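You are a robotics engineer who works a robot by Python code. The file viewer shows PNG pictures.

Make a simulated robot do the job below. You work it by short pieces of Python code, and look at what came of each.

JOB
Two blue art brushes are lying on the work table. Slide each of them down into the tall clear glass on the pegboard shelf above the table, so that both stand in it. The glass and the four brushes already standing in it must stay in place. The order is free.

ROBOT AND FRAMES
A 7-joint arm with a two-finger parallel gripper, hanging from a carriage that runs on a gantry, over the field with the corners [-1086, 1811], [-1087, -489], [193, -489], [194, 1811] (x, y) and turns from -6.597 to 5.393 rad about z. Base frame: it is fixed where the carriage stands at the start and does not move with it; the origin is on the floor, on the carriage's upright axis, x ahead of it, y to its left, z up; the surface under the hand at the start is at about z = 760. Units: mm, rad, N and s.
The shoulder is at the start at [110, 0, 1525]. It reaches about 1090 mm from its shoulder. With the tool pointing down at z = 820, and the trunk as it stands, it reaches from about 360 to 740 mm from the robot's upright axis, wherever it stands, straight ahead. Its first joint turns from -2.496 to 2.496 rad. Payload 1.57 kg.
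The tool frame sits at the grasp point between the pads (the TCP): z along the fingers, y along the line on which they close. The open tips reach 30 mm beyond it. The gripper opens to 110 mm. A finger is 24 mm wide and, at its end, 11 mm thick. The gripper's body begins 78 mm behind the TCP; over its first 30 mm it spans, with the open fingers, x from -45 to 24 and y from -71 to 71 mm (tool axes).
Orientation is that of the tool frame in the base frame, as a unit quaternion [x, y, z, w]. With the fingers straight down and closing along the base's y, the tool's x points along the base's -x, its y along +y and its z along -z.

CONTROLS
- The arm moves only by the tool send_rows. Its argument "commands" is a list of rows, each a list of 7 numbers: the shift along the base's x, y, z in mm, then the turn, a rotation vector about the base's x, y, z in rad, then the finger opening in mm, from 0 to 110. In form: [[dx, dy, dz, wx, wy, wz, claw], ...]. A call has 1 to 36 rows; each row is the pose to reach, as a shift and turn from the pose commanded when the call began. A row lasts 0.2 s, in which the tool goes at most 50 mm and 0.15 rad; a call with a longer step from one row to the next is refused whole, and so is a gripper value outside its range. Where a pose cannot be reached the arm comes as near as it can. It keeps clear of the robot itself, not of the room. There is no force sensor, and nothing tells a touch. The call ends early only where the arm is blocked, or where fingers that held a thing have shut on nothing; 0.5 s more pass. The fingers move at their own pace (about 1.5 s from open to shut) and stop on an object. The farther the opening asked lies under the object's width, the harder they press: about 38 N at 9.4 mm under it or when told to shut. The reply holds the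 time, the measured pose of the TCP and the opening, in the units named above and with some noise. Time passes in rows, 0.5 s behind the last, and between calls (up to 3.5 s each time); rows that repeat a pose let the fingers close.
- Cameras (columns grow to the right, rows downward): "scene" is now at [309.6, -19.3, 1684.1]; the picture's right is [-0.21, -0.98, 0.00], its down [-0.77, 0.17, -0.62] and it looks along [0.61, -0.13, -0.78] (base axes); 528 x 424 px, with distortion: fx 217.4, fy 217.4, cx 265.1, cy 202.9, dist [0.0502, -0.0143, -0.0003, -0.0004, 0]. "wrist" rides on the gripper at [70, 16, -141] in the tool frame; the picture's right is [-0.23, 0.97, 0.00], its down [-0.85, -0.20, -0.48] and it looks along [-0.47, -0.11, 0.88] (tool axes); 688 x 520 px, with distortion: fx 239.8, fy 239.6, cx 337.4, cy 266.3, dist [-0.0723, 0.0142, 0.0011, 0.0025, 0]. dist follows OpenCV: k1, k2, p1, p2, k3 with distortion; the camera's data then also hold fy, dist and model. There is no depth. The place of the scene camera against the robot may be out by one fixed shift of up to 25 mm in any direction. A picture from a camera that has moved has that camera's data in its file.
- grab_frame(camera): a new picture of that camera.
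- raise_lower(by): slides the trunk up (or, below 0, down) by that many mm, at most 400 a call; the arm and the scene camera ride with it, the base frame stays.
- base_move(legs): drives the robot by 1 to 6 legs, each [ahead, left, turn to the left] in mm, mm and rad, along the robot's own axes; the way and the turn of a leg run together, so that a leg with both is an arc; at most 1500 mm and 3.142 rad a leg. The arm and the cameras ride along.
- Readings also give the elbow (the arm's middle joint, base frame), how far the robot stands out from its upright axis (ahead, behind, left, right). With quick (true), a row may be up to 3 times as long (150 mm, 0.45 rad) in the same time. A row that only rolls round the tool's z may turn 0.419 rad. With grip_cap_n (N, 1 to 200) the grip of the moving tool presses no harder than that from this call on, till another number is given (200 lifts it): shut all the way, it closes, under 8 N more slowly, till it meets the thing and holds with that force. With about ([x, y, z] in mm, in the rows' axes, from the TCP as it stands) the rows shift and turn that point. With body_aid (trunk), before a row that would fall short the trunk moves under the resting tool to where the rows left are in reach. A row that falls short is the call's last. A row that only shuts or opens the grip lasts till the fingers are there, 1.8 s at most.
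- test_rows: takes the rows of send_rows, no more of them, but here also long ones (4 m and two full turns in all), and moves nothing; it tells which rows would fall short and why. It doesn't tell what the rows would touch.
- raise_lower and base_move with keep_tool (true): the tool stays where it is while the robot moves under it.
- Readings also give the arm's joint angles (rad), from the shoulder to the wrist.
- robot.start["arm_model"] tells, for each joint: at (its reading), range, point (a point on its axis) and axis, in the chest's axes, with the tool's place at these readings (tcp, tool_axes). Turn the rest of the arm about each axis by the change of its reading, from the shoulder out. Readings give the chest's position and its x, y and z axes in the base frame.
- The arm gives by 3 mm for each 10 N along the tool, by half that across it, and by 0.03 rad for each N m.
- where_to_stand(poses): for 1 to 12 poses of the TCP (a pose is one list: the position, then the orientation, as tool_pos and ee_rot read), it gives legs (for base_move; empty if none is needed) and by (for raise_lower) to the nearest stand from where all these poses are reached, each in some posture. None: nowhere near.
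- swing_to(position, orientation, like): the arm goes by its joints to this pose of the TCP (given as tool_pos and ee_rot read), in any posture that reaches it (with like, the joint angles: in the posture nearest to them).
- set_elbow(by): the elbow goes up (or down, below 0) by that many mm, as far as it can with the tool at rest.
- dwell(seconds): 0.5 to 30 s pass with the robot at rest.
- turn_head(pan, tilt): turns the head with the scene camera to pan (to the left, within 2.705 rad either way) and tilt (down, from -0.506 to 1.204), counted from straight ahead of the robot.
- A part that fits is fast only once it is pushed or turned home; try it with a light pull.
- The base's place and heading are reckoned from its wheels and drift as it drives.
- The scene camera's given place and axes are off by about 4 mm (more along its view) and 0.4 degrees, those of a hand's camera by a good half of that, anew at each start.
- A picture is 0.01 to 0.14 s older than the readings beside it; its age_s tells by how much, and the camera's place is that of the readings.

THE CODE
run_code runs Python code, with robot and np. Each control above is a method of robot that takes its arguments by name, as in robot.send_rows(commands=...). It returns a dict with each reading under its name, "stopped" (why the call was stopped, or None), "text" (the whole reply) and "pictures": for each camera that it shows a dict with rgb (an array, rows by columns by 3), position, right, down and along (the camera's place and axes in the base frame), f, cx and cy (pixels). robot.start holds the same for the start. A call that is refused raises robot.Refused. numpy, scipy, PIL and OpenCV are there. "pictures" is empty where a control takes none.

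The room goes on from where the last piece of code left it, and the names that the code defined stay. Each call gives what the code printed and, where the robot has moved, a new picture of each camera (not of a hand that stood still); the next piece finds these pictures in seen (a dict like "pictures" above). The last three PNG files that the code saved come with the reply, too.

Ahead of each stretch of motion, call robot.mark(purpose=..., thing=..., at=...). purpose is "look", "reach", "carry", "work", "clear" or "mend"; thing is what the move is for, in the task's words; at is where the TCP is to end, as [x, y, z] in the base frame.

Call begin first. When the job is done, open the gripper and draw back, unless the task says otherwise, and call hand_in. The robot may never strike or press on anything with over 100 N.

Request:
begin()

```text
The code runs in /workdir/runs/start0.
clock: 0.0
tool_pos: [718.2, -322.9, 1000.4]
ee_rot: [0.0, 1.0, 0.0, 0.0]
gripper_width: 109.8
joint angles: [0.482, 0.497, 0.005, 0.017, 0.0, -0.52, -0.49]
elbow: [530.9, -221.0, 1325.5]
trunk travel left (down, up): [-458.0, 137.0]
robot x, y, heading: [1.3, -0.8, -0.005]
stands out: [784.0, 140.0, 102.0, 394.0]
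chest position: [-0.4, 1.1, 1440.3]
chest axes: [[1.0, 0.0, 0.0], [0.0, 1.0, 0.0], [0.0, 0.0, 1.0]]
head pan, tilt: [-0.211, 0.902]
at 0 s; pictures: scene, wrist
```

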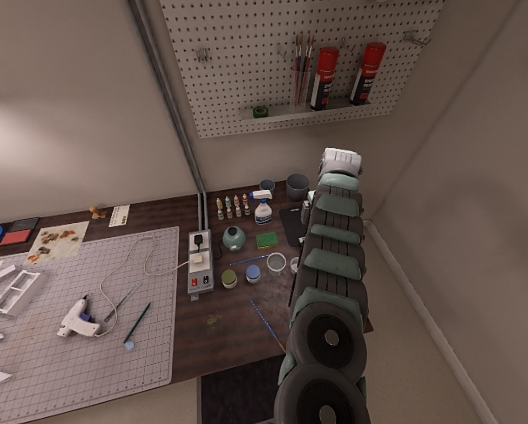

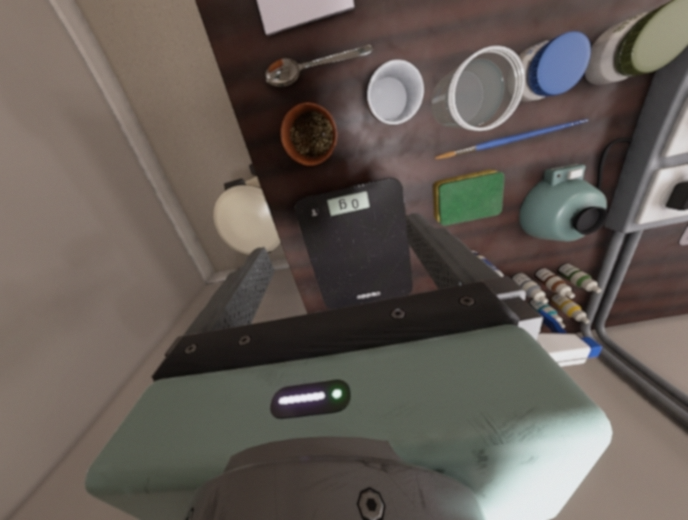

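```python
import cv2, json
from PIL import Image
s=robot.start
for k,v in s.items():
    if k!='pictures': print(k, v)
for c,p in s['pictures'].items():
    print(c,{k:v for k,v in p.items() if k!='rgb'})
def up(p,name,box=None,sc=3):
    a=p['rgb'] if isinstance(p,dict) else p
    if box: a=a[box[1]:box[3],box[0]:box[2]]
    Image.fromarray(cv2.resize(np.ascontiguousarray(a),None,fx=sc,fy=sc,interpolation=cv2.INTER_CUBIC)).save(name)
up(s['pictures']['scene'],'a.png',None,3)
up(s['pictures']['scene'],'b.png',(230,20,410,140),8)
up(s['pictures']['scene'],'c.png',(180,170,340,380),6)
```

```text
stopped None
text clock: 0.0
tool_pos: [718.2, -322.9, 1000.4]
ee_rot: [0.0, 1.0, 0.0, 0.0]
gripper_width: 109.8
joint angles: [0.482, 0.497, 0.005, 0.017, 0.0, -0.52, -0.49]
elbow: [530.9, -221.0, 1325.5]
trunk travel left (down, up): [-458.0, 137.0]
robot x, y, heading: [1.3, -0.8, -0.005]
stands out: [784.0, 140.0, 102.0, 394.0]
chest position: [-0.4, 1.1, 1440.3]
chest axes: [[1.0, 0.0, 0.0], [0.0, 1.0, 0.0], [0.0, 0.0, 1.0]]
head pan, tilt: [-0.211, 0.902]
clock 0.0
tool_pos [718.2, -322.9, 1000.4]
ee_rot [0.0, 1.0, 0.0, 0.0]
gripper_width 109.8
joint angles [0.482, 0.497, 0.005, 0.017, 0.0, -0.52, -0.49]
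elbow [530.9, -221.0, 1325.5]
trunk travel left (down, up) [-458.0, 137.0]
robot x, y, heading [1.3, -0.8, -0.005]
stands out [784.0, 140.0, 102.0, 394.0]
chest position [-0.4, 1.1, 1440.3]
chest axes [[1.0, 0.0, 0.0], [0.0, 1.0, 0.0], [0.0, 0.0, 1.0]]
head pan, tilt [-0.211, 0.902]
arm_model {'at': [0.48119, 0.49777, 0.00489, 0.0171, 0.0007, -0.52063, -0.49096], 'range': [[-2.46091, 2.46091], [-0.41888, 0.64577], [-0.62832, 0.62832], [-0.29671, 0.64577], [-2.86234, 2.86234], [-0.68068, 0.68068], [-3.00197, 3.00197]], 'point': [[110.0, 0.0, 85.0], [186.0, -39.7, -92.7], [301.0, -100.1, -102.7], [530.5, -222.8, -116.2], [588.0, -253.5, -116.8], [718.3, -323.2, -206.7], [718.3, -323.2, -266.7]], 'axis': [[0.0, 0.0, -1.0], [-1.3887, -2.6593, 0.0], [-0.1371, 0.0716, -1.994], [-1.8857, -3.5276, 0.003], [0.8819, -0.4714, -0.0088], [-1.4143, -2.6457, 0.0], [0.0002, -0.0001, -1.0]], 'slides': [False, False, False, False, False, False, False], 'tcp': [718.3, -323.2, -439.7], 'tool_axes': [[-1.0, 0.0, -0.0002], [0.0, 1.0, -0.0001], [0.0002, -0.0001, -1.0]]}
scene {'position': array([ 309.6,  -19.3, 1684.1]), 'right': array([-0.2104, -0.9776,  0.    ]), 'down': array([-0.7672,  0.1651, -0.6198]), 'along': array([ 0.6059, -0.1304, -0.7848]), 'f': 217.4, 'cx': 265.1, 'cy': 202.9, 'fy': 217.4, 'dist': array([ 0.0502, -0.0143, -0.0003, -0.0004,  0.    ]), 'model': 'radial', 'age_s': 0.043}
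wrist {'position': array([ 648.4, -306.6, 1140.1]), 'right': array([ 2.260e-01,  9.741e-01, -1.000e-04]), 'down': array([ 0.8558, -0.1985,  0.4776]), 'along': array([ 0.4652, -0.108 , -0.8786]), 'f': 239.8, 'cx': 337.4, 'cy': 266.3, 'fy': 239.6, 'dist': array([-0.0723,  0.0142,  0.0011,  0.0025,  0.    ]), 'model': 'radial', 'age_s': 0.024}
at 0 s; pictures: a.png, b.png, c.png
```

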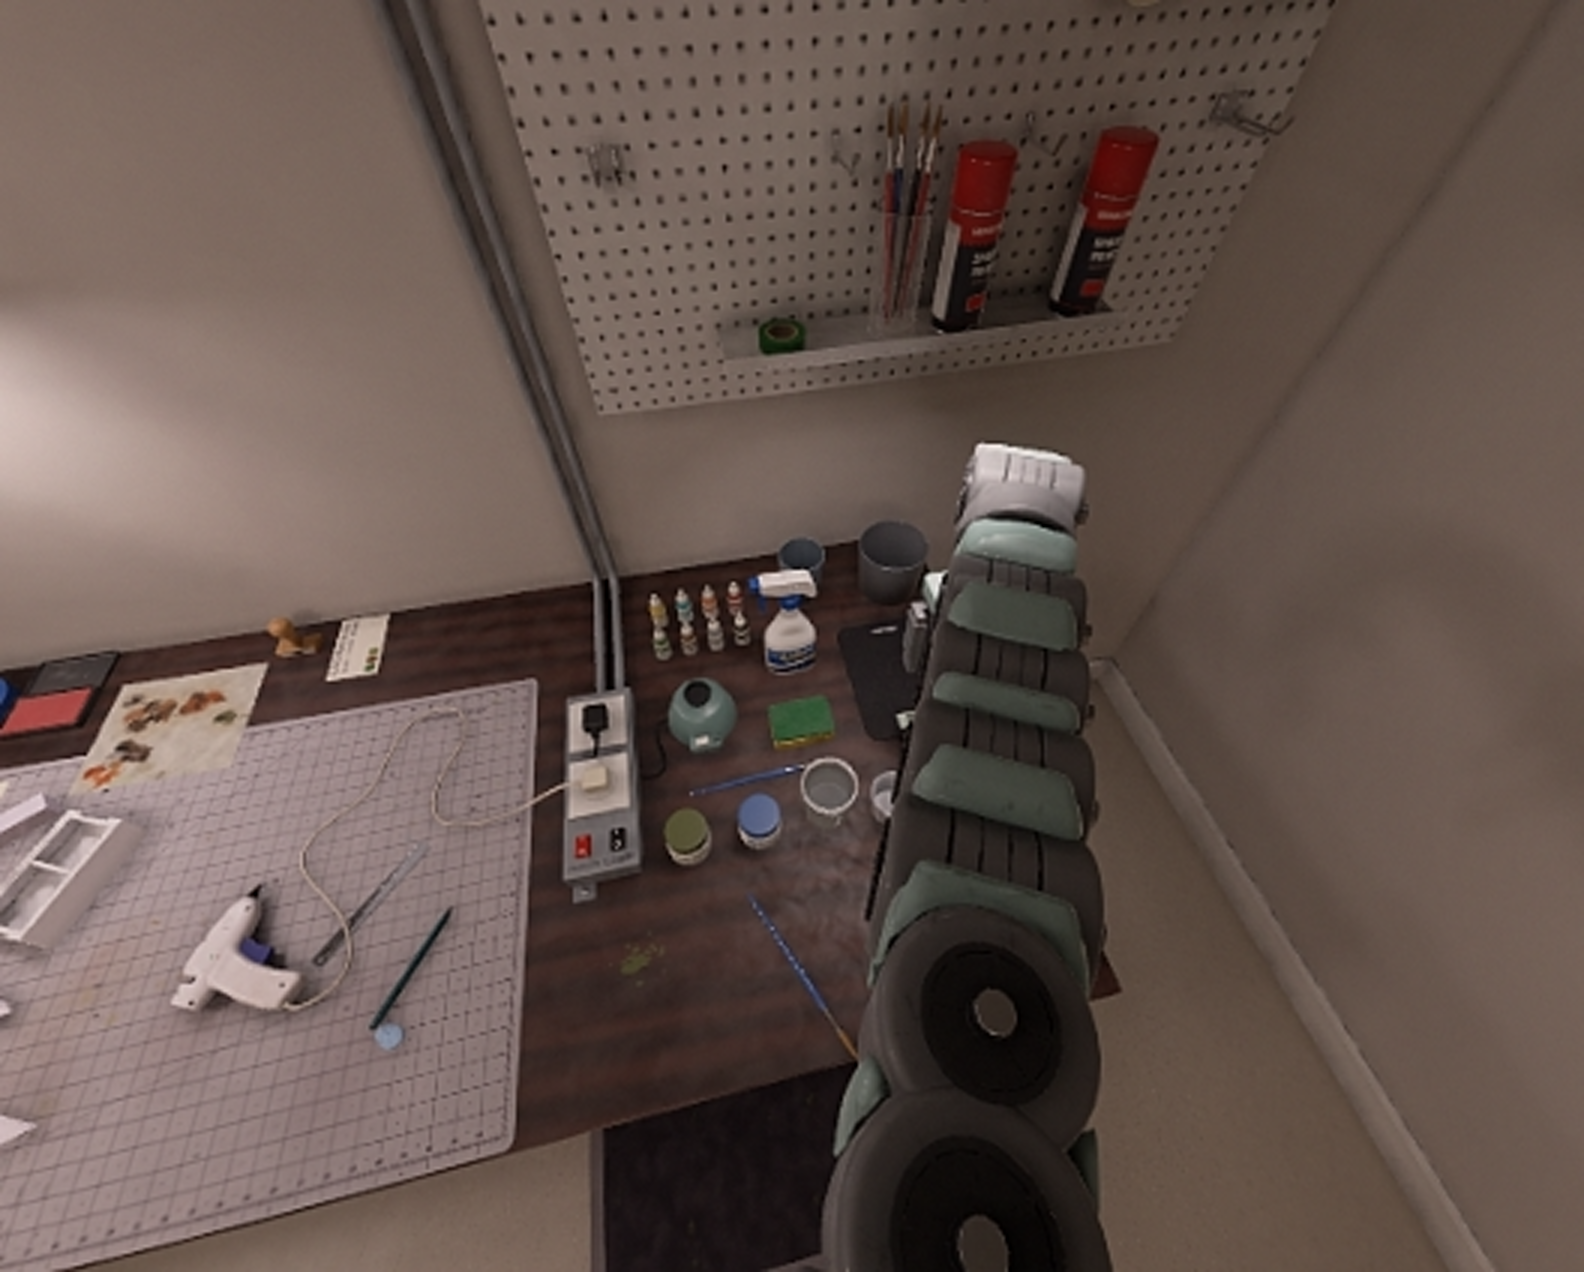

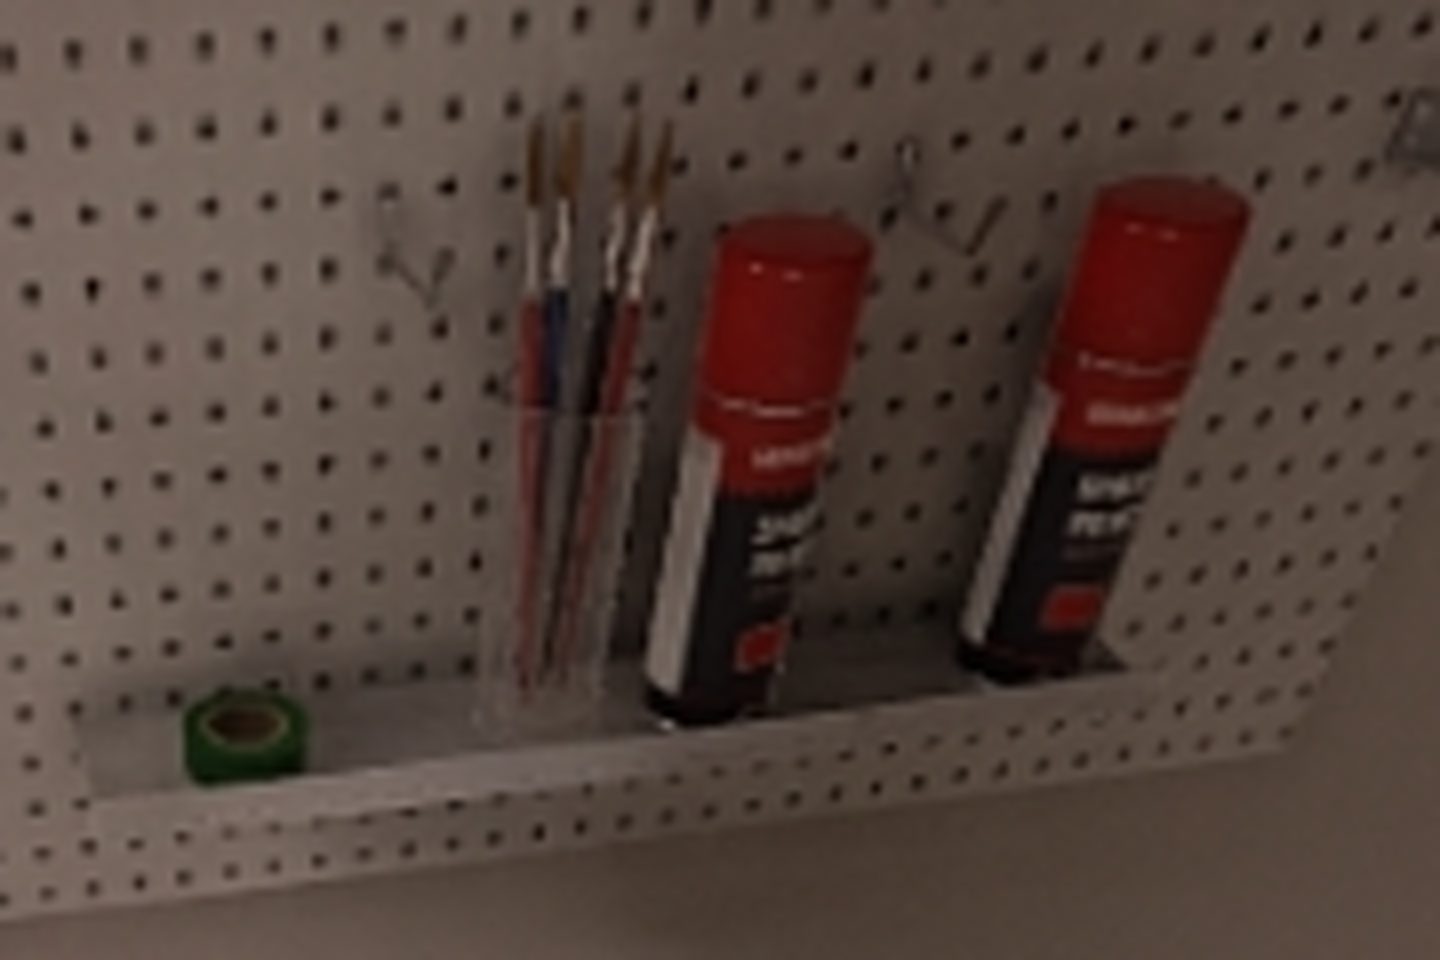

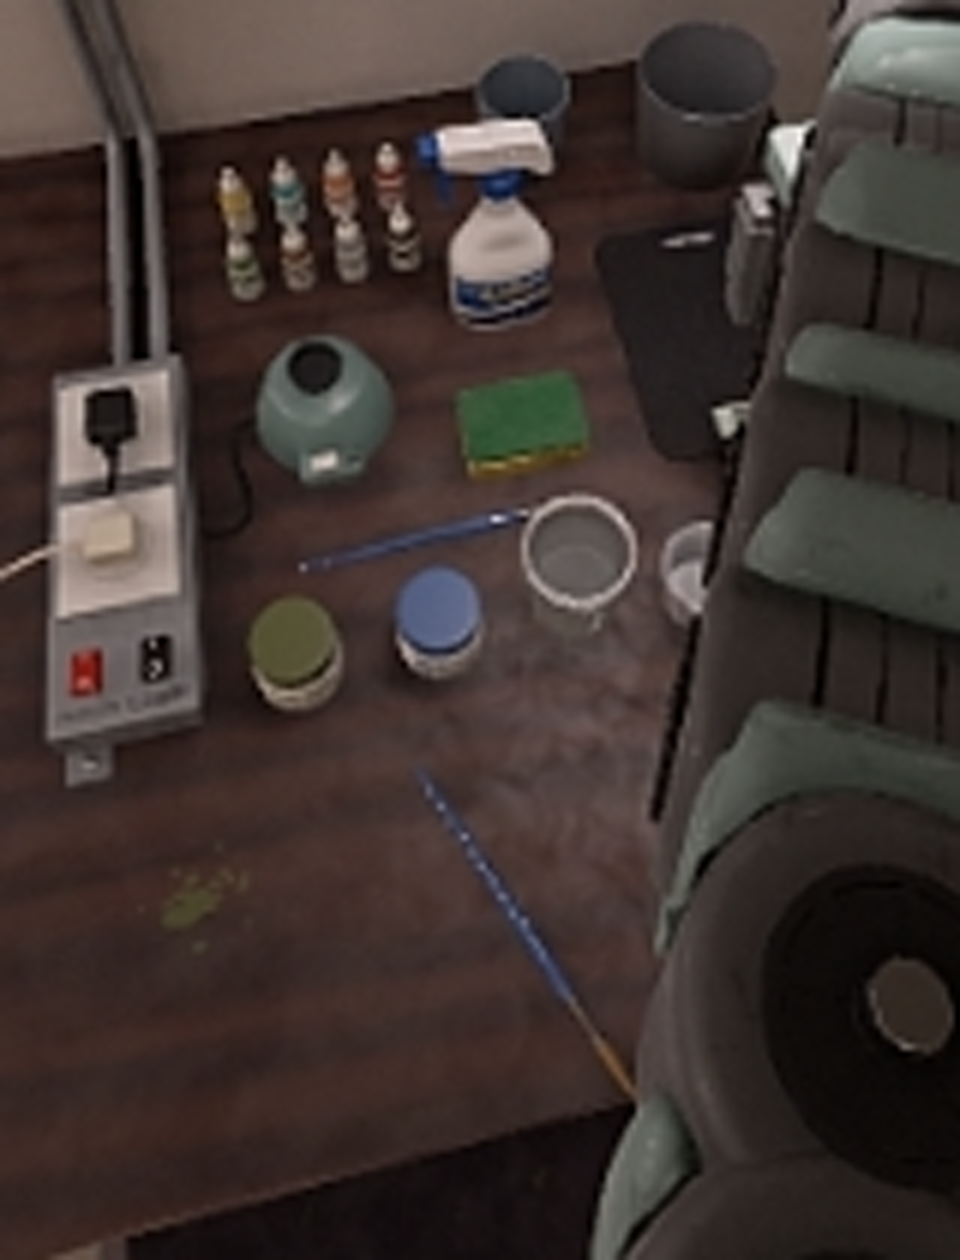

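```python
from scipy.spatial.transform import Rotation as R
np.set_printoptions(precision=3,suppress=True)
def K(p): return np.array([[p['f'],0,p['cx']],[0,p.get('fy',p['f']),p['cy']],[0,0,1.]])
def Rc(p): return np.array([p['right'],p['down'],p['along']]).T
def ray(p,uv):
    x=cv2.undistortPointsIter(np.array([[uv]],float),K(p),np.array(p['dist']),None,None,(3,100,1e-9))[0,0]
    d=Rc(p)@np.array([x[0],x[1],1]); return np.array(p['position']),d/np.linalg.norm(d)
def hit(p,uv,val,ax=2):
    o,d=ray(p,uv); return o+d*(val-o[ax])/d[ax]
def proj(p,X):
    X=np.atleast_2d(np.array(X,float)); c=(X-p['position'])@Rc(p)
    return cv2.projectPoints(c,np.zeros(3),np.zeros(3),K(p),np.array(p['dist']))[0].reshape(-1,2)
def tri(*obs):
    A=np.zeros((3,3));b=np.zeros(3);rs=[]
    for p,uv in obs:
        o,d=ray(p,uv);M=np.eye(3)-np.outer(d,d);A+=M;b+=M@o;rs.append((o,M))
    X=np.linalg.solve(A,b);return X,[round(float(np.linalg.norm(M@(X-o))),1) for o,M in rs]
def px(xy,box,sc): return ((xy[0]+.5)/sc-.5+box[0],(xy[1]+.5)/sc-.5+box[1])
def avg(cam,n=6):
    ps=[robot.grab_frame(camera=cam)['pictures'][cam] for i in range(n)]
    p=dict(ps[-1]); p['rgbf']=np.mean([q['rgb'].astype(float) for q in ps],0); p['rgb']=p['rgbf'].round().astype(np.uint8)
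    for k in ['position','right','down','along']: p[k]=np.mean([q[k] for q in ps],0)
    return p
S0=avg('scene');W0=avg('wrist')
for p in (S0,W0): print({k:v for k,v in p.items() if k not in('rgb','rgbf')})
def upg(p,name,box,sc,g=1.0):
    a=p.get('rgbf',p['rgb']).astype(np.float32)[box[1]:box[3],box[0]:box[2]]
    a=cv2.resize(np.ascontiguousarray(a),None,fx=sc,fy=sc,interpolation=cv2.INTER_CUBIC)
    Image.fromarray(np.clip(a*g,0,255).astype(np.uint8)).save(name)
upg(W0,'a.png',(400,0,688,260),5,1.3)
upg(S0,'b.png',(270,20,350,125),12,1.7)
upg(S0,'c.png',(205,215,305,365),9,1.6)
```

```text
{'position': array([ 309.6,  -19.3, 1684.1]), 'right': array([-0.21 , -0.978,  0.   ]), 'down': array([-0.767,  0.165, -0.62 ]), 'along': array([ 0.606, -0.13 , -0.785]), 'f': 217.4, 'cx': 265.1, 'cy': 202.9, 'fy': 217.4, 'dist': array([ 0.05 , -0.014, -0.   , -0.   ,  0.   ]), 'model': 'radial', 'age_s': 0.043}
{'position': array([ 648.4, -306.6, 1140.1]), 'right': array([ 0.226,  0.974, -0.   ]), 'down': array([ 0.856, -0.199,  0.478]), 'along': array([ 0.465, -0.108, -0.879]), 'f': 239.8, 'cx': 337.4, 'cy': 266.3, 'fy': 239.6, 'dist': array([-0.072,  0.014,  0.001,  0.003,  0.   ]), 'model': 'radial', 'age_s': 0.024}
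at 0 s; pictures: a.png, b.png, c.png
```

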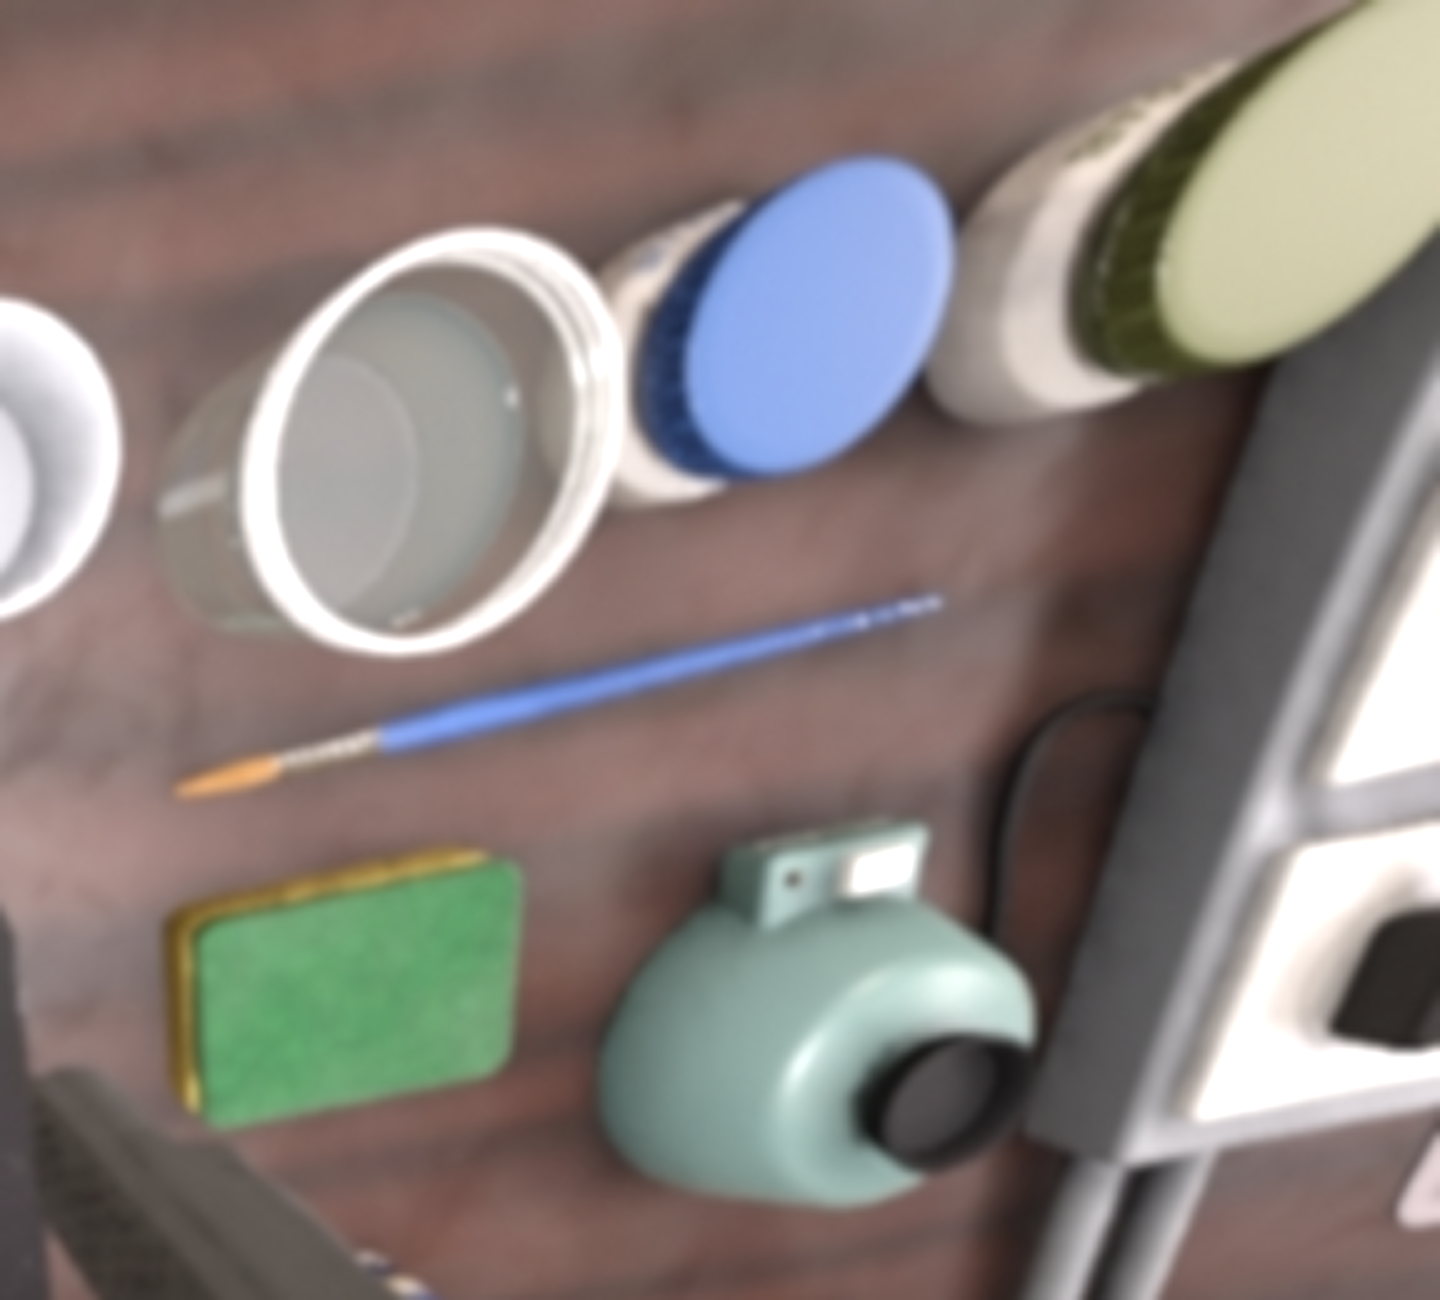

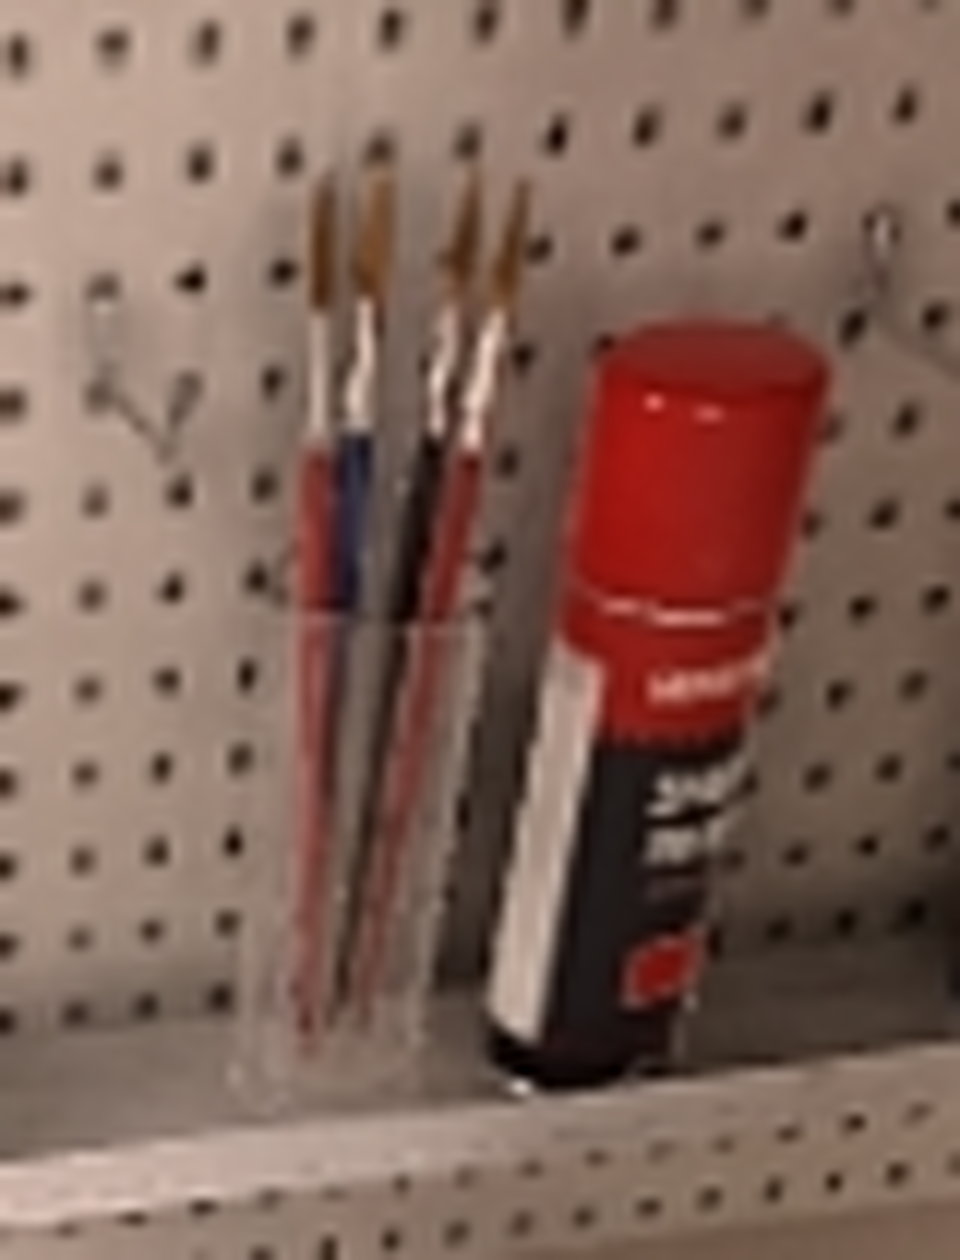

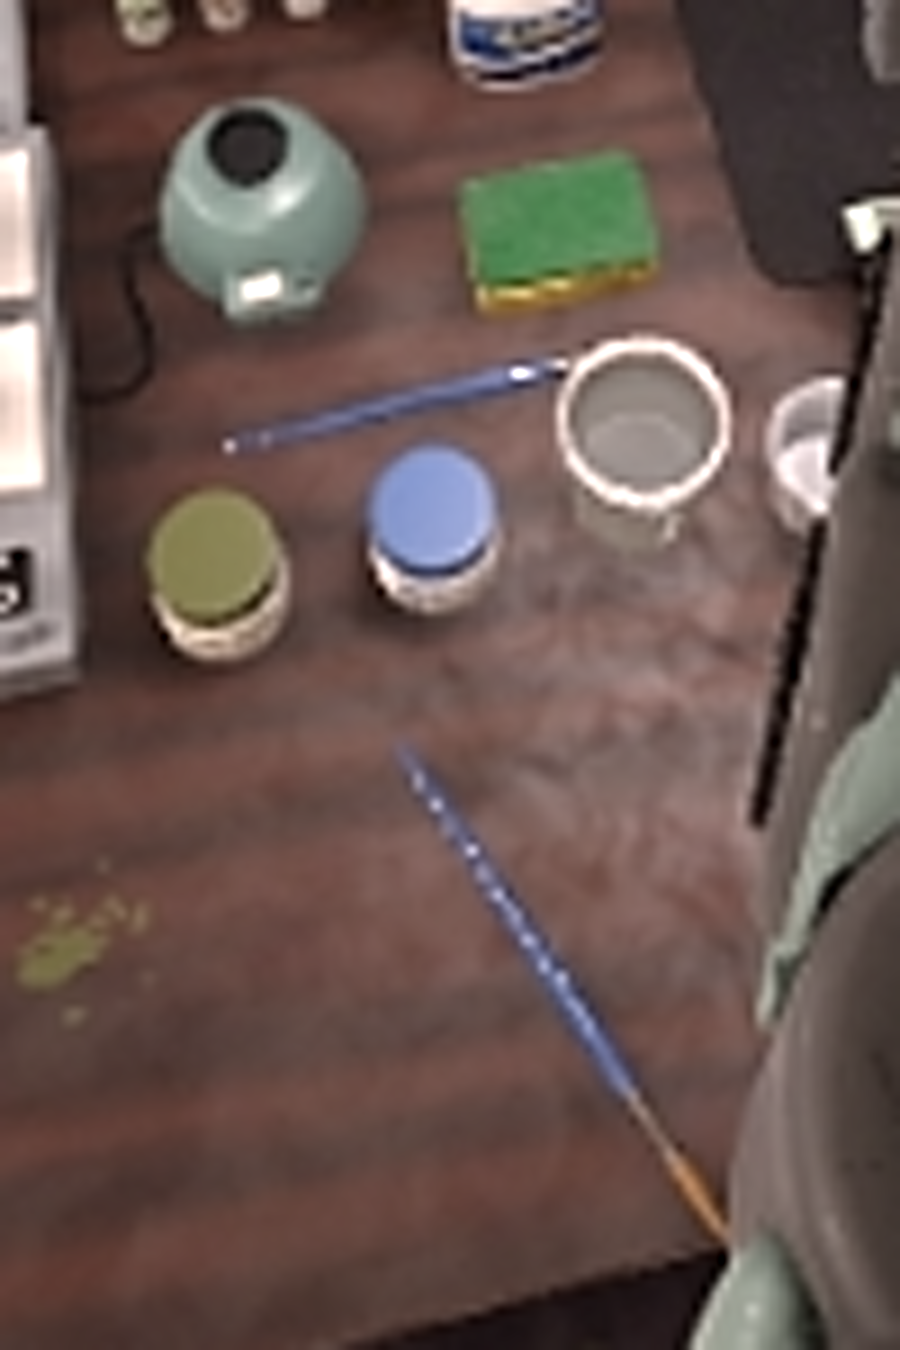

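```python
bw=(400,0,688,260);bs=(205,215,305,365);bg=(270,20,350,125)
w=lambda x,y:(W0,px((x,y),bw,5)); sc_=lambda x,y:(S0,px((x,y),bs,9))
for n,a,b in [('B end',w(943,602),sc_(224,446)),('B ferr',w(380,741),sc_(545,368)),('blue lid',w(820,315),sc_(432,506)),('green lid',w(1330,160),sc_(214,552)),
  ('jar',w(430,440),sc_(644,421)),('sponge fl',w(520,862),sc_(473,285)),('sponge fr',w(197,925),sc_(659,257)),('sponge br',w(208,1128),sc_(637,151)),('sponge bl',w(510,1070),sc_(459,179)),('mixer top',w(950,1100),sc_(248,146)),('mixer sw',w(880,870),sc_(260,285))]:
    print(n,tri(a,b),hit(*a,763),hit(*b,763))
for n,xy in [('A end',(398,742)),('A ferr',(630,1095)),('A brist',(672,1155)),('A tip',(728,1240))]:
    print(n,hit(*sc_(*xy),763))
print('B tip',hit(*w(176,795),763),hit(*w(278,768),763))
for xy in [(100,657),(400,608),(590,582),(760,556),(850,545)]:
    print('wall',hit(S0,px(xy,(0,0),3),760))
for xy in [(100,1245),(600,1130),(850,1063),(1120,992)]:
    print('edge',hit(S0,px(xy,(0,0),3),760))
```

```text
B end (array([704.82 ,  49.04 , 769.417]), [10.3, 10.3]) [696.312  47.932 763.   ] [718.307  53.104 763.   ]
B ferr (array([ 710.007, -111.932,  772.303]), [10.5, 10.5]) [ 701.982 -113.464  763.   ] [ 724.641 -108.702  763.   ]
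blue lid (array([633.136, -44.129, 825.785]), [10.2, 10.2]) [620.161  -0.474 763.   ] [667.27 -40.96 763.  ]
green lid (array([631.981,  52.759, 824.87 ]), [11.7, 11.7]) [617.356 112.193 763.   ] [667.557  63.242 763.   ]
jar (array([ 641.211, -142.901,  852.771]), [10.1, 10.1]) [ 628.492 -100.739  763.   ] [ 687.168 -150.608  763.   ]
sponge fl (array([748.487, -83.037, 794.887]), [11.8, 11.8]) [745.355 -69.691 763.   ] [777.227 -81.908 763.   ]
sponge fr (array([ 744.185, -176.95 ,  799.049]), [10.0, 10.0]) [ 743.955 -169.009  763.   ] [ 772.558 -179.95   763.   ]
sponge br (array([ 804.546, -178.464,  801.345]), [9.4, 9.4]) [ 811.193 -168.015  763.   ] [ 837.008 -183.998  763.   ]
sponge bl (array([808.278, -85.143, 798.13 ]), [10.4, 10.4]) [812.497 -67.84  763.   ] [840.29  -86.285 763.   ]
mixer top (array([827.039,  17.858, 836.412]), [10.1, 10.1]) [855.983  88.55  763.   ] [884.741  22.02  763.   ]
mixer sw (array([770.786,  21.568, 796.326]), [10.9, 10.9]) [770.594  45.747 763.   ] [800.606  25.648 763.   ]
A end [565.849  -7.79  763.   ]
A ferr [415.885 -77.098 763.   ]
A brist [393.206 -88.527 763.   ]
A tip [ 362.667 -102.765  763.   ]
B tip [ 704.779 -173.366  763.   ] [ 703.425 -143.329  763.   ]
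wall [1166.858  969.528  760.   ]
wall [1174.996  515.606  760.   ]
wall [1167.754  188.05   760.   ]
wall [1166.87  -132.149  760.   ]
wall [1158.664 -309.543  760.   ]
edge [380.515 673.906 760.   ]
edge [361.924 187.908 760.   ]
edge [360.12 -93.53 760.  ]
edge [ 361.533 -432.92   760.   ]
at 0 s; pictures: none, as the robot has not moved
```

```python
g=lambda x,y:(S0,px((x,y),bg,12))
for X in (1140,):
    print([hit(*g(*xy),X,0) for xy in [(15,178),(107,170),(200,163),(290,157),(380,148),(468,142),(556,134),(645,128),(733,120),(820,112),(907,105)]])
    print([hit(*g(*xy),X,0) for xy in [(17,55),(15,178),(13,293),(11,403),(9,507),(8,604),(8,694),(7,783),(6,866),(6,945),(5,1020)]])
for X in (1080,1100,1120):
    print(X)
    for n,xy in [('rimL',(268,592)),('rimR',(492,590)),('botL',(228,1070)),('botR',(415,1060)),('tip1',(328,170)),('tip2',(383,155)),('tip3',(476,160)),('tip4',(527,175)),('end1',(308,1055)),('end4',(362,1035)),('cantopL',(597,360)),('cantopR',(830,365))]:
        print('  ',n,hit(*g(*xy),X,0))
def quat(xa,za):
    za=np.array(za,float);za/=np.linalg.norm(za);xa=np.array(xa,float);xa-=za*(xa@za);xa/=np.linalg.norm(xa)
    return R.from_matrix(np.array([xa,np.cross(za,xa),za]).T)
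qA=quat([-.91,-.42,0],[0,0,-1]);qB=quat([0.035,-1,0],[0,0,-1]);qG=quat([0,0,1],[1,0,0]);qG2=quat([0,0,-1],[1,0,0])
P=lambda p,q:list(map(float,p))+list(map(float,q.as_quat()))
for poses in ([P([410,-75,791],qA)],[P([701,-100,791],qB)],[P([1070,-310,1560],qG),P([1070,-310,1400],qG)],[P([1070,-310,1560],qG2),P([1070,-310,1400],qG2)],[P([410,-75,791],qA),P([701,-100,791],qB),P([1070,-310,1560],qG),P([1070,-310,1400],qG)]):
    print(robot.where_to_stand(poses=poses)['text'])
```

```text
[array([1140.   , -216.551, 1461.927]), array([1140.   , -241.491, 1462.207]), array([1140.   , -266.927, 1462.231]), array([1140.   , -291.772, 1462.059]), array([1140.   , -316.745, 1462.493]), array([1140.   , -341.439, 1462.296]), array([1140.   , -366.253, 1462.499]), array([1140.   , -391.639, 1462.231]), array([1140.   , -416.834, 1462.387]), array([1140.   , -441.916, 1462.542]), array([1140.   , -467.247, 1462.46 ])]
[array([1140.   , -216.536, 1486.839]), array([1140.   , -216.551, 1461.927]), array([1140.   , -216.531, 1437.206]), array([1140.   , -216.486, 1412.14 ]), array([1140.   , -216.41 , 1387.045]), array([1140.   , -216.597, 1362.282]), array([1140.   , -217.069, 1338.026]), array([1140.   , -217.241, 1312.775]), array([1140.   , -217.389, 1287.982]), array([1140.   , -217.855, 1263.146]), array([1140.   , -217.976, 1238.431])]
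1080
   rimL [1080.    -276.482 1382.428]
   rimR [1080.    -342.621 1377.327]
   botL [1080.    -277.397 1246.156]
   botR [1080.    -340.67  1241.955]
   tip1 [1080.    -282.262 1474.955]
   tip2 [1080.    -296.235 1477.076]
   tip3 [1080.    -320.901 1474.61 ]
   tip4 [1080.    -335.057 1470.753]
   end1 [1080.    -303.854 1247.975]
   end4 [1080.    -321.323 1252.468]
   cantopL [1080.    -362.47  1429.912]
   cantopR [1080.    -430.264 1423.711]
1100
   rimL [1100.    -283.158 1374.597]
   rimR [1100.    -351.015 1369.363]
   botL [1100.    -284.097 1234.786]
   botR [1100.    -349.013 1230.477]
   tip1 [1100.    -289.089 1469.525]
   tip2 [1100.    -303.425 1471.701]
   tip3 [1100.    -328.73  1469.171]
   tip4 [1100.    -343.254 1465.214]
   end1 [1100.    -311.241 1236.653]
   end4 [1100.    -329.164 1241.262]
   cantopL [1100.    -371.379 1423.313]
   cantopR [1100.    -440.933 1416.951]
1120
   rimL [1120.    -289.835 1366.765]
   rimR [1120.    -359.408 1361.399]
   botL [1120.    -290.798 1223.417]
   botR [1120.    -357.356 1218.999]
   tip1 [1120.    -295.915 1464.096]
   tip2 [1120.    -310.614 1466.327]
   tip3 [1120.    -336.56  1463.733]
   tip4 [1120.    -351.451 1459.675]
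   end1 [1120.    -318.629 1225.331]
   end4 [1120.    -337.005 1230.057]
   cantopL [1120.    -380.287 1416.714]
   cantopR [1120.    -451.602 1410.192]
legs: []
by: 0.0
legs: []
by: -200.0
legs: [[150.0, 0.0, 0.0]]
by: 0.0
legs: [[150.0, 0.0, 0.0]]
by: 0.0
legs: [[150.0, -225.0, 0.0]]
by: 0.0
at 0 s; pictures: scene, wrist
```

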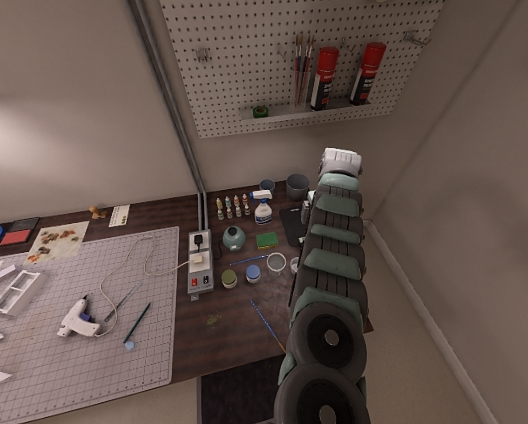

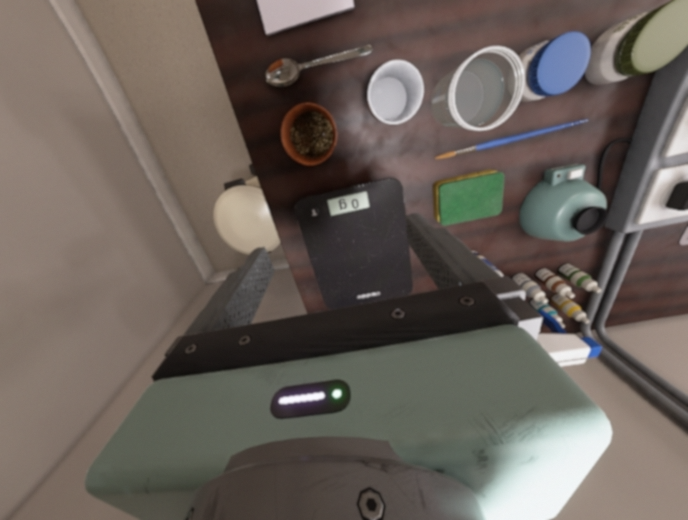

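```python
from scipy.spatial.transform import Slerp
from scipy.interpolate import CubicSpline, PchipInterpolator
cmd={'p':np.array(s['tool_pos'],float),'q':R.from_quat(s['ee_rot']),'g':110.}
def plan(wps,vmax=45,wmax=0.135,ramp=3,start=None):
    """wps: list of (pos,rot,grip); smooth path through them"""
    c=start or cmd
    ps=np.array([c['p']]+[np.array(x[0],float) for x in wps]);qs=R.concatenate([c['q']]+[x[1] for x in wps]);gs=[c['g']]+[x[2] for x in wps]
    d=np.array([max(np.linalg.norm(ps[i+1]-ps[i])/vmax,(qs[i+1]*qs[i].inv()).magnitude()/wmax,1e-3) for i in range(len(wps))])
    u=np.r_[0,np.cumsum(d)];sp=PchipInterpolator(u,ps);sl=Slerp(u,qs)
    uu=np.linspace(0,u[-1],800);pp=sp(uu);qq=sl(uu)
    ds=np.maximum(np.linalg.norm(np.diff(pp,axis=0),axis=1)/vmax,(qq[1:]*qq[:-1].inv()).magnitude()/wmax)+1e-9
    L=np.r_[0,np.cumsum(ds)];n=1
    while True:
        i=np.arange(n);v=np.minimum(1,np.minimum((i+1)/(ramp+.0001),(n-i)/(ramp+.0001)))
        if v.sum()>=L[-1]:break
        n+=1
    ui=np.clip(np.interp(np.cumsum(v)/v.sum()*L[-1],L,uu),0,u[-1])
    return [(sp(x),sl(x),float(np.interp(x,u,gs))) for x in ui]
def torows(path):
    return [[*map(float,p-cmd['p']),*map(float,(q*cmd['q'].inv()).as_rotvec()),float(g)] for p,q,g in path]
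def test(path): 
    r=robot.test_rows(commands=torows(path));print(len(path),'rows:',r['text']);return r
def go(path,**kw):
    global last
    r=robot.send_rows(commands=torows(path),**kw);last=r
    print(r['text'])
    if r['stopped'] is None:
        cmd.update(p=np.array(path[-1][0],float),q=path[-1][1],g=path[-1][2])
    else:
        print('STOPPED',r['stopped']);cmd.update(p=np.array(r['tool_pos']),q=R.from_quat(r['ee_rot']))
    print('err',np.array(r['tool_pos'])-path[-1][0],(R.from_quat(r['ee_rot'])*path[-1][1].inv()).as_rotvec())
    return r
path=plan([([520,-165,965],Slerp([0,1],R.concatenate([cmd['q'],qA]))(.65),50),([406,-77,880],qA,36)])
test(path)
test(path+[(np.array([406,-77,790.]),qA,36)])
for p,q,g_ in path: print(p,g_)
upg(W0,'a.png',(170,190,560,380),4,1.8)
T=lambda X:cmd['p']+cmd['q'].apply(X)
print((proj(W0,[T([a,b,30]) for a in (12,-12) for b in (-55,55,-66,66)])-[170,190]+.5)*4)
```

```text
12 rows: every row is in reach
13 rows: every row is in reach
[ 707.181 -313.993 1000.271] 106.87834498480835
[ 685.139 -296.215  999.257] 100.56266838904608
[ 652.105 -269.677  995.934] 90.91642400448985
[ 619.162 -243.346  990.627] 81.07236770010499
[ 586.35  -217.262  983.574] 71.03586491324579
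[ 553.677 -191.442  975.048] 60.80416582631596
[ 521.126 -165.881  965.353] 50.36567460148059
[ 489.6   -141.291  951.131] 46.420463500301906
[ 460.233 -118.547  930.52 ] 42.85764198666313
[432.598 -97.298 906.215] 39.4085787037065
[414.796 -83.695 888.864] 37.1368866522296
[406. -77. 880.] 36.0
[[ 380.134  217.188]
 [ 952.919   90.248]
 [ 327.937  229.233]
 [1013.648   77.34 ]
 [ 422.502  322.469]
 [ 964.677  209.823]
 [ 372.71   332.956]
 [1021.922  198.093]]
at 0 s; pictures: scene, wrist, a.png
```

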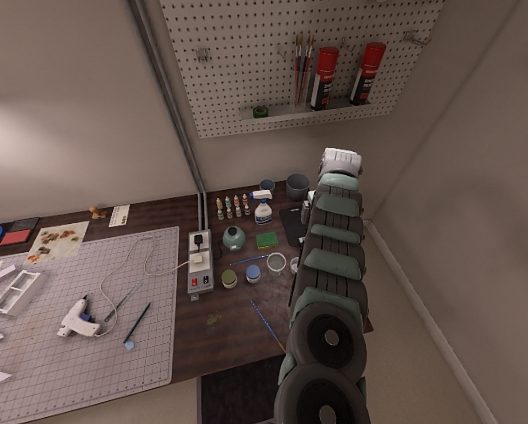

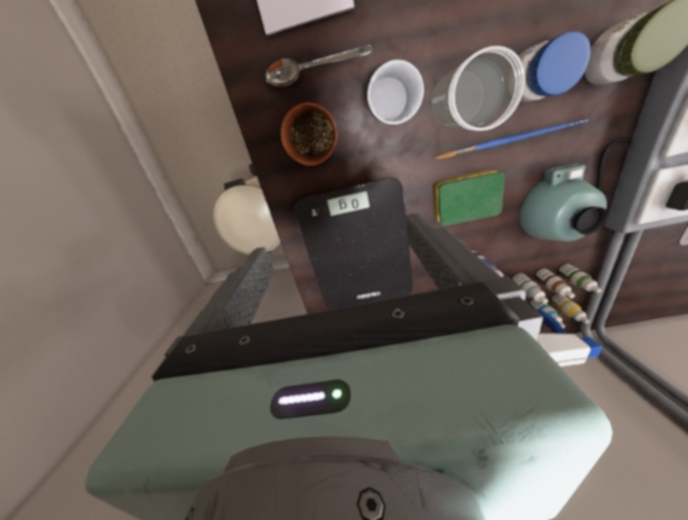

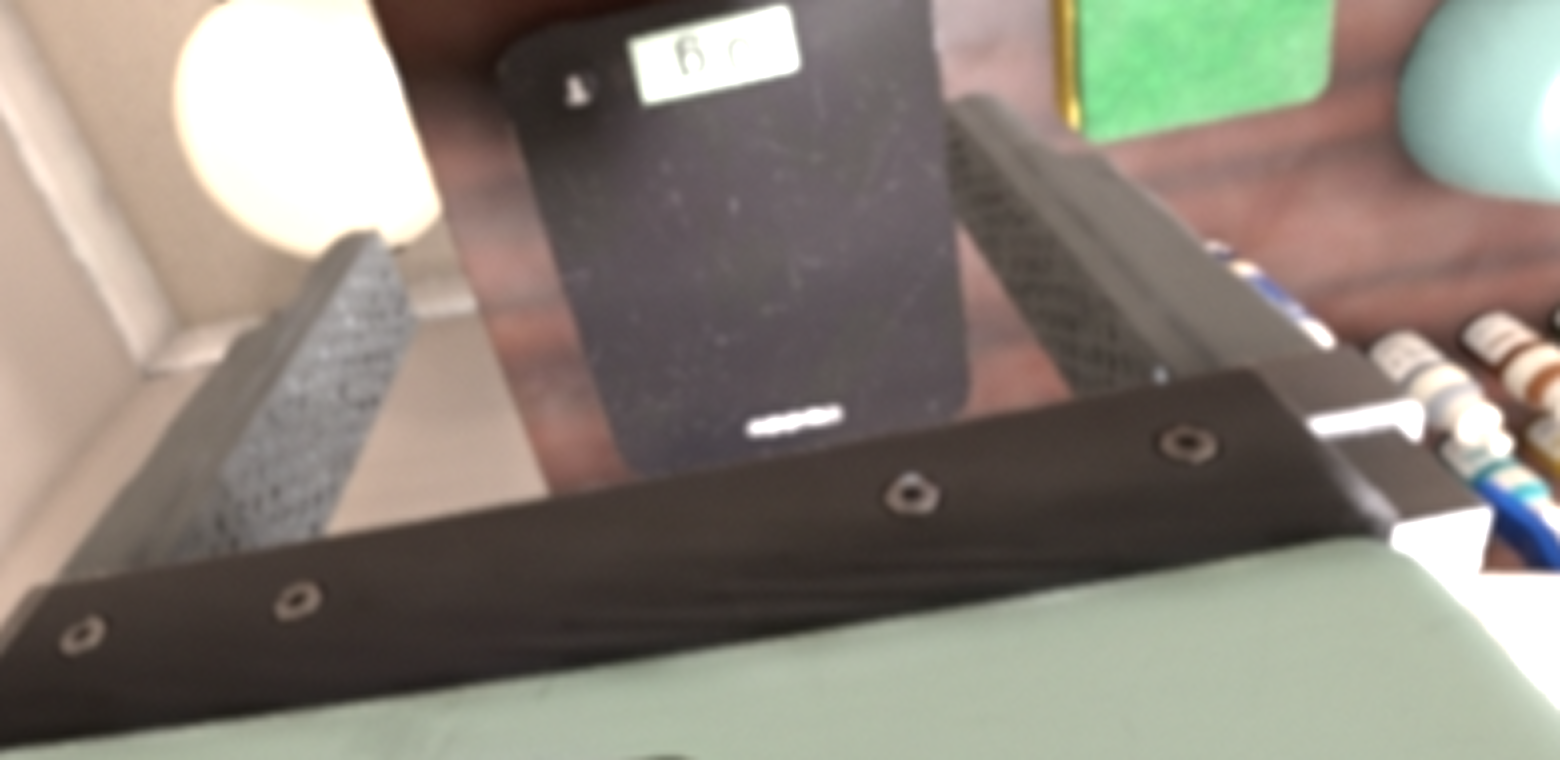

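```python
robot.mark(purpose="reach",thing="the nearer blue art brush",at=[406,-77,791])
r=go(path)
S1=avg('scene');W1=avg('wrist')
upg(W1,'a.png',(0,0,688,360),2.4,1.4)
upg(S1,'b.png',(130,130,430,424),4,1.4)
```

```text
clock: 3.0
tool_pos: [406.1, -77.9, 879.0]
ee_rot: [-0.214, 0.977, -0.003, 0.001]
gripper_width: 36.2
joint angles: [0.33, 0.003, 0.569, 0.623, 1.3, -0.639, 0.113]
elbow: [221.0, -190.1, 1141.4]
joints allow a turn about the tool's z of: [2.967, -3.142]
trunk travel left (down, up): [-458.0, 137.0]
robot x, y, heading: [1.3, -0.8, -0.005]
stands out: [472.0, 140.0, 100.0, 266.0]
chest position: [-0.4, 1.1, 1440.5]
chest axes: [[1.0, 0.0, -0.0001], [0.0, 1.0, 0.0], [0.0001, 0.0, 1.0]]
head pan, tilt: [-0.211, 0.902]
err [ 0.1 -0.9 -1. ] [-0.005 -0.003 -0.001]
at 3 s; pictures: scene, wrist, a.png, b.png
```

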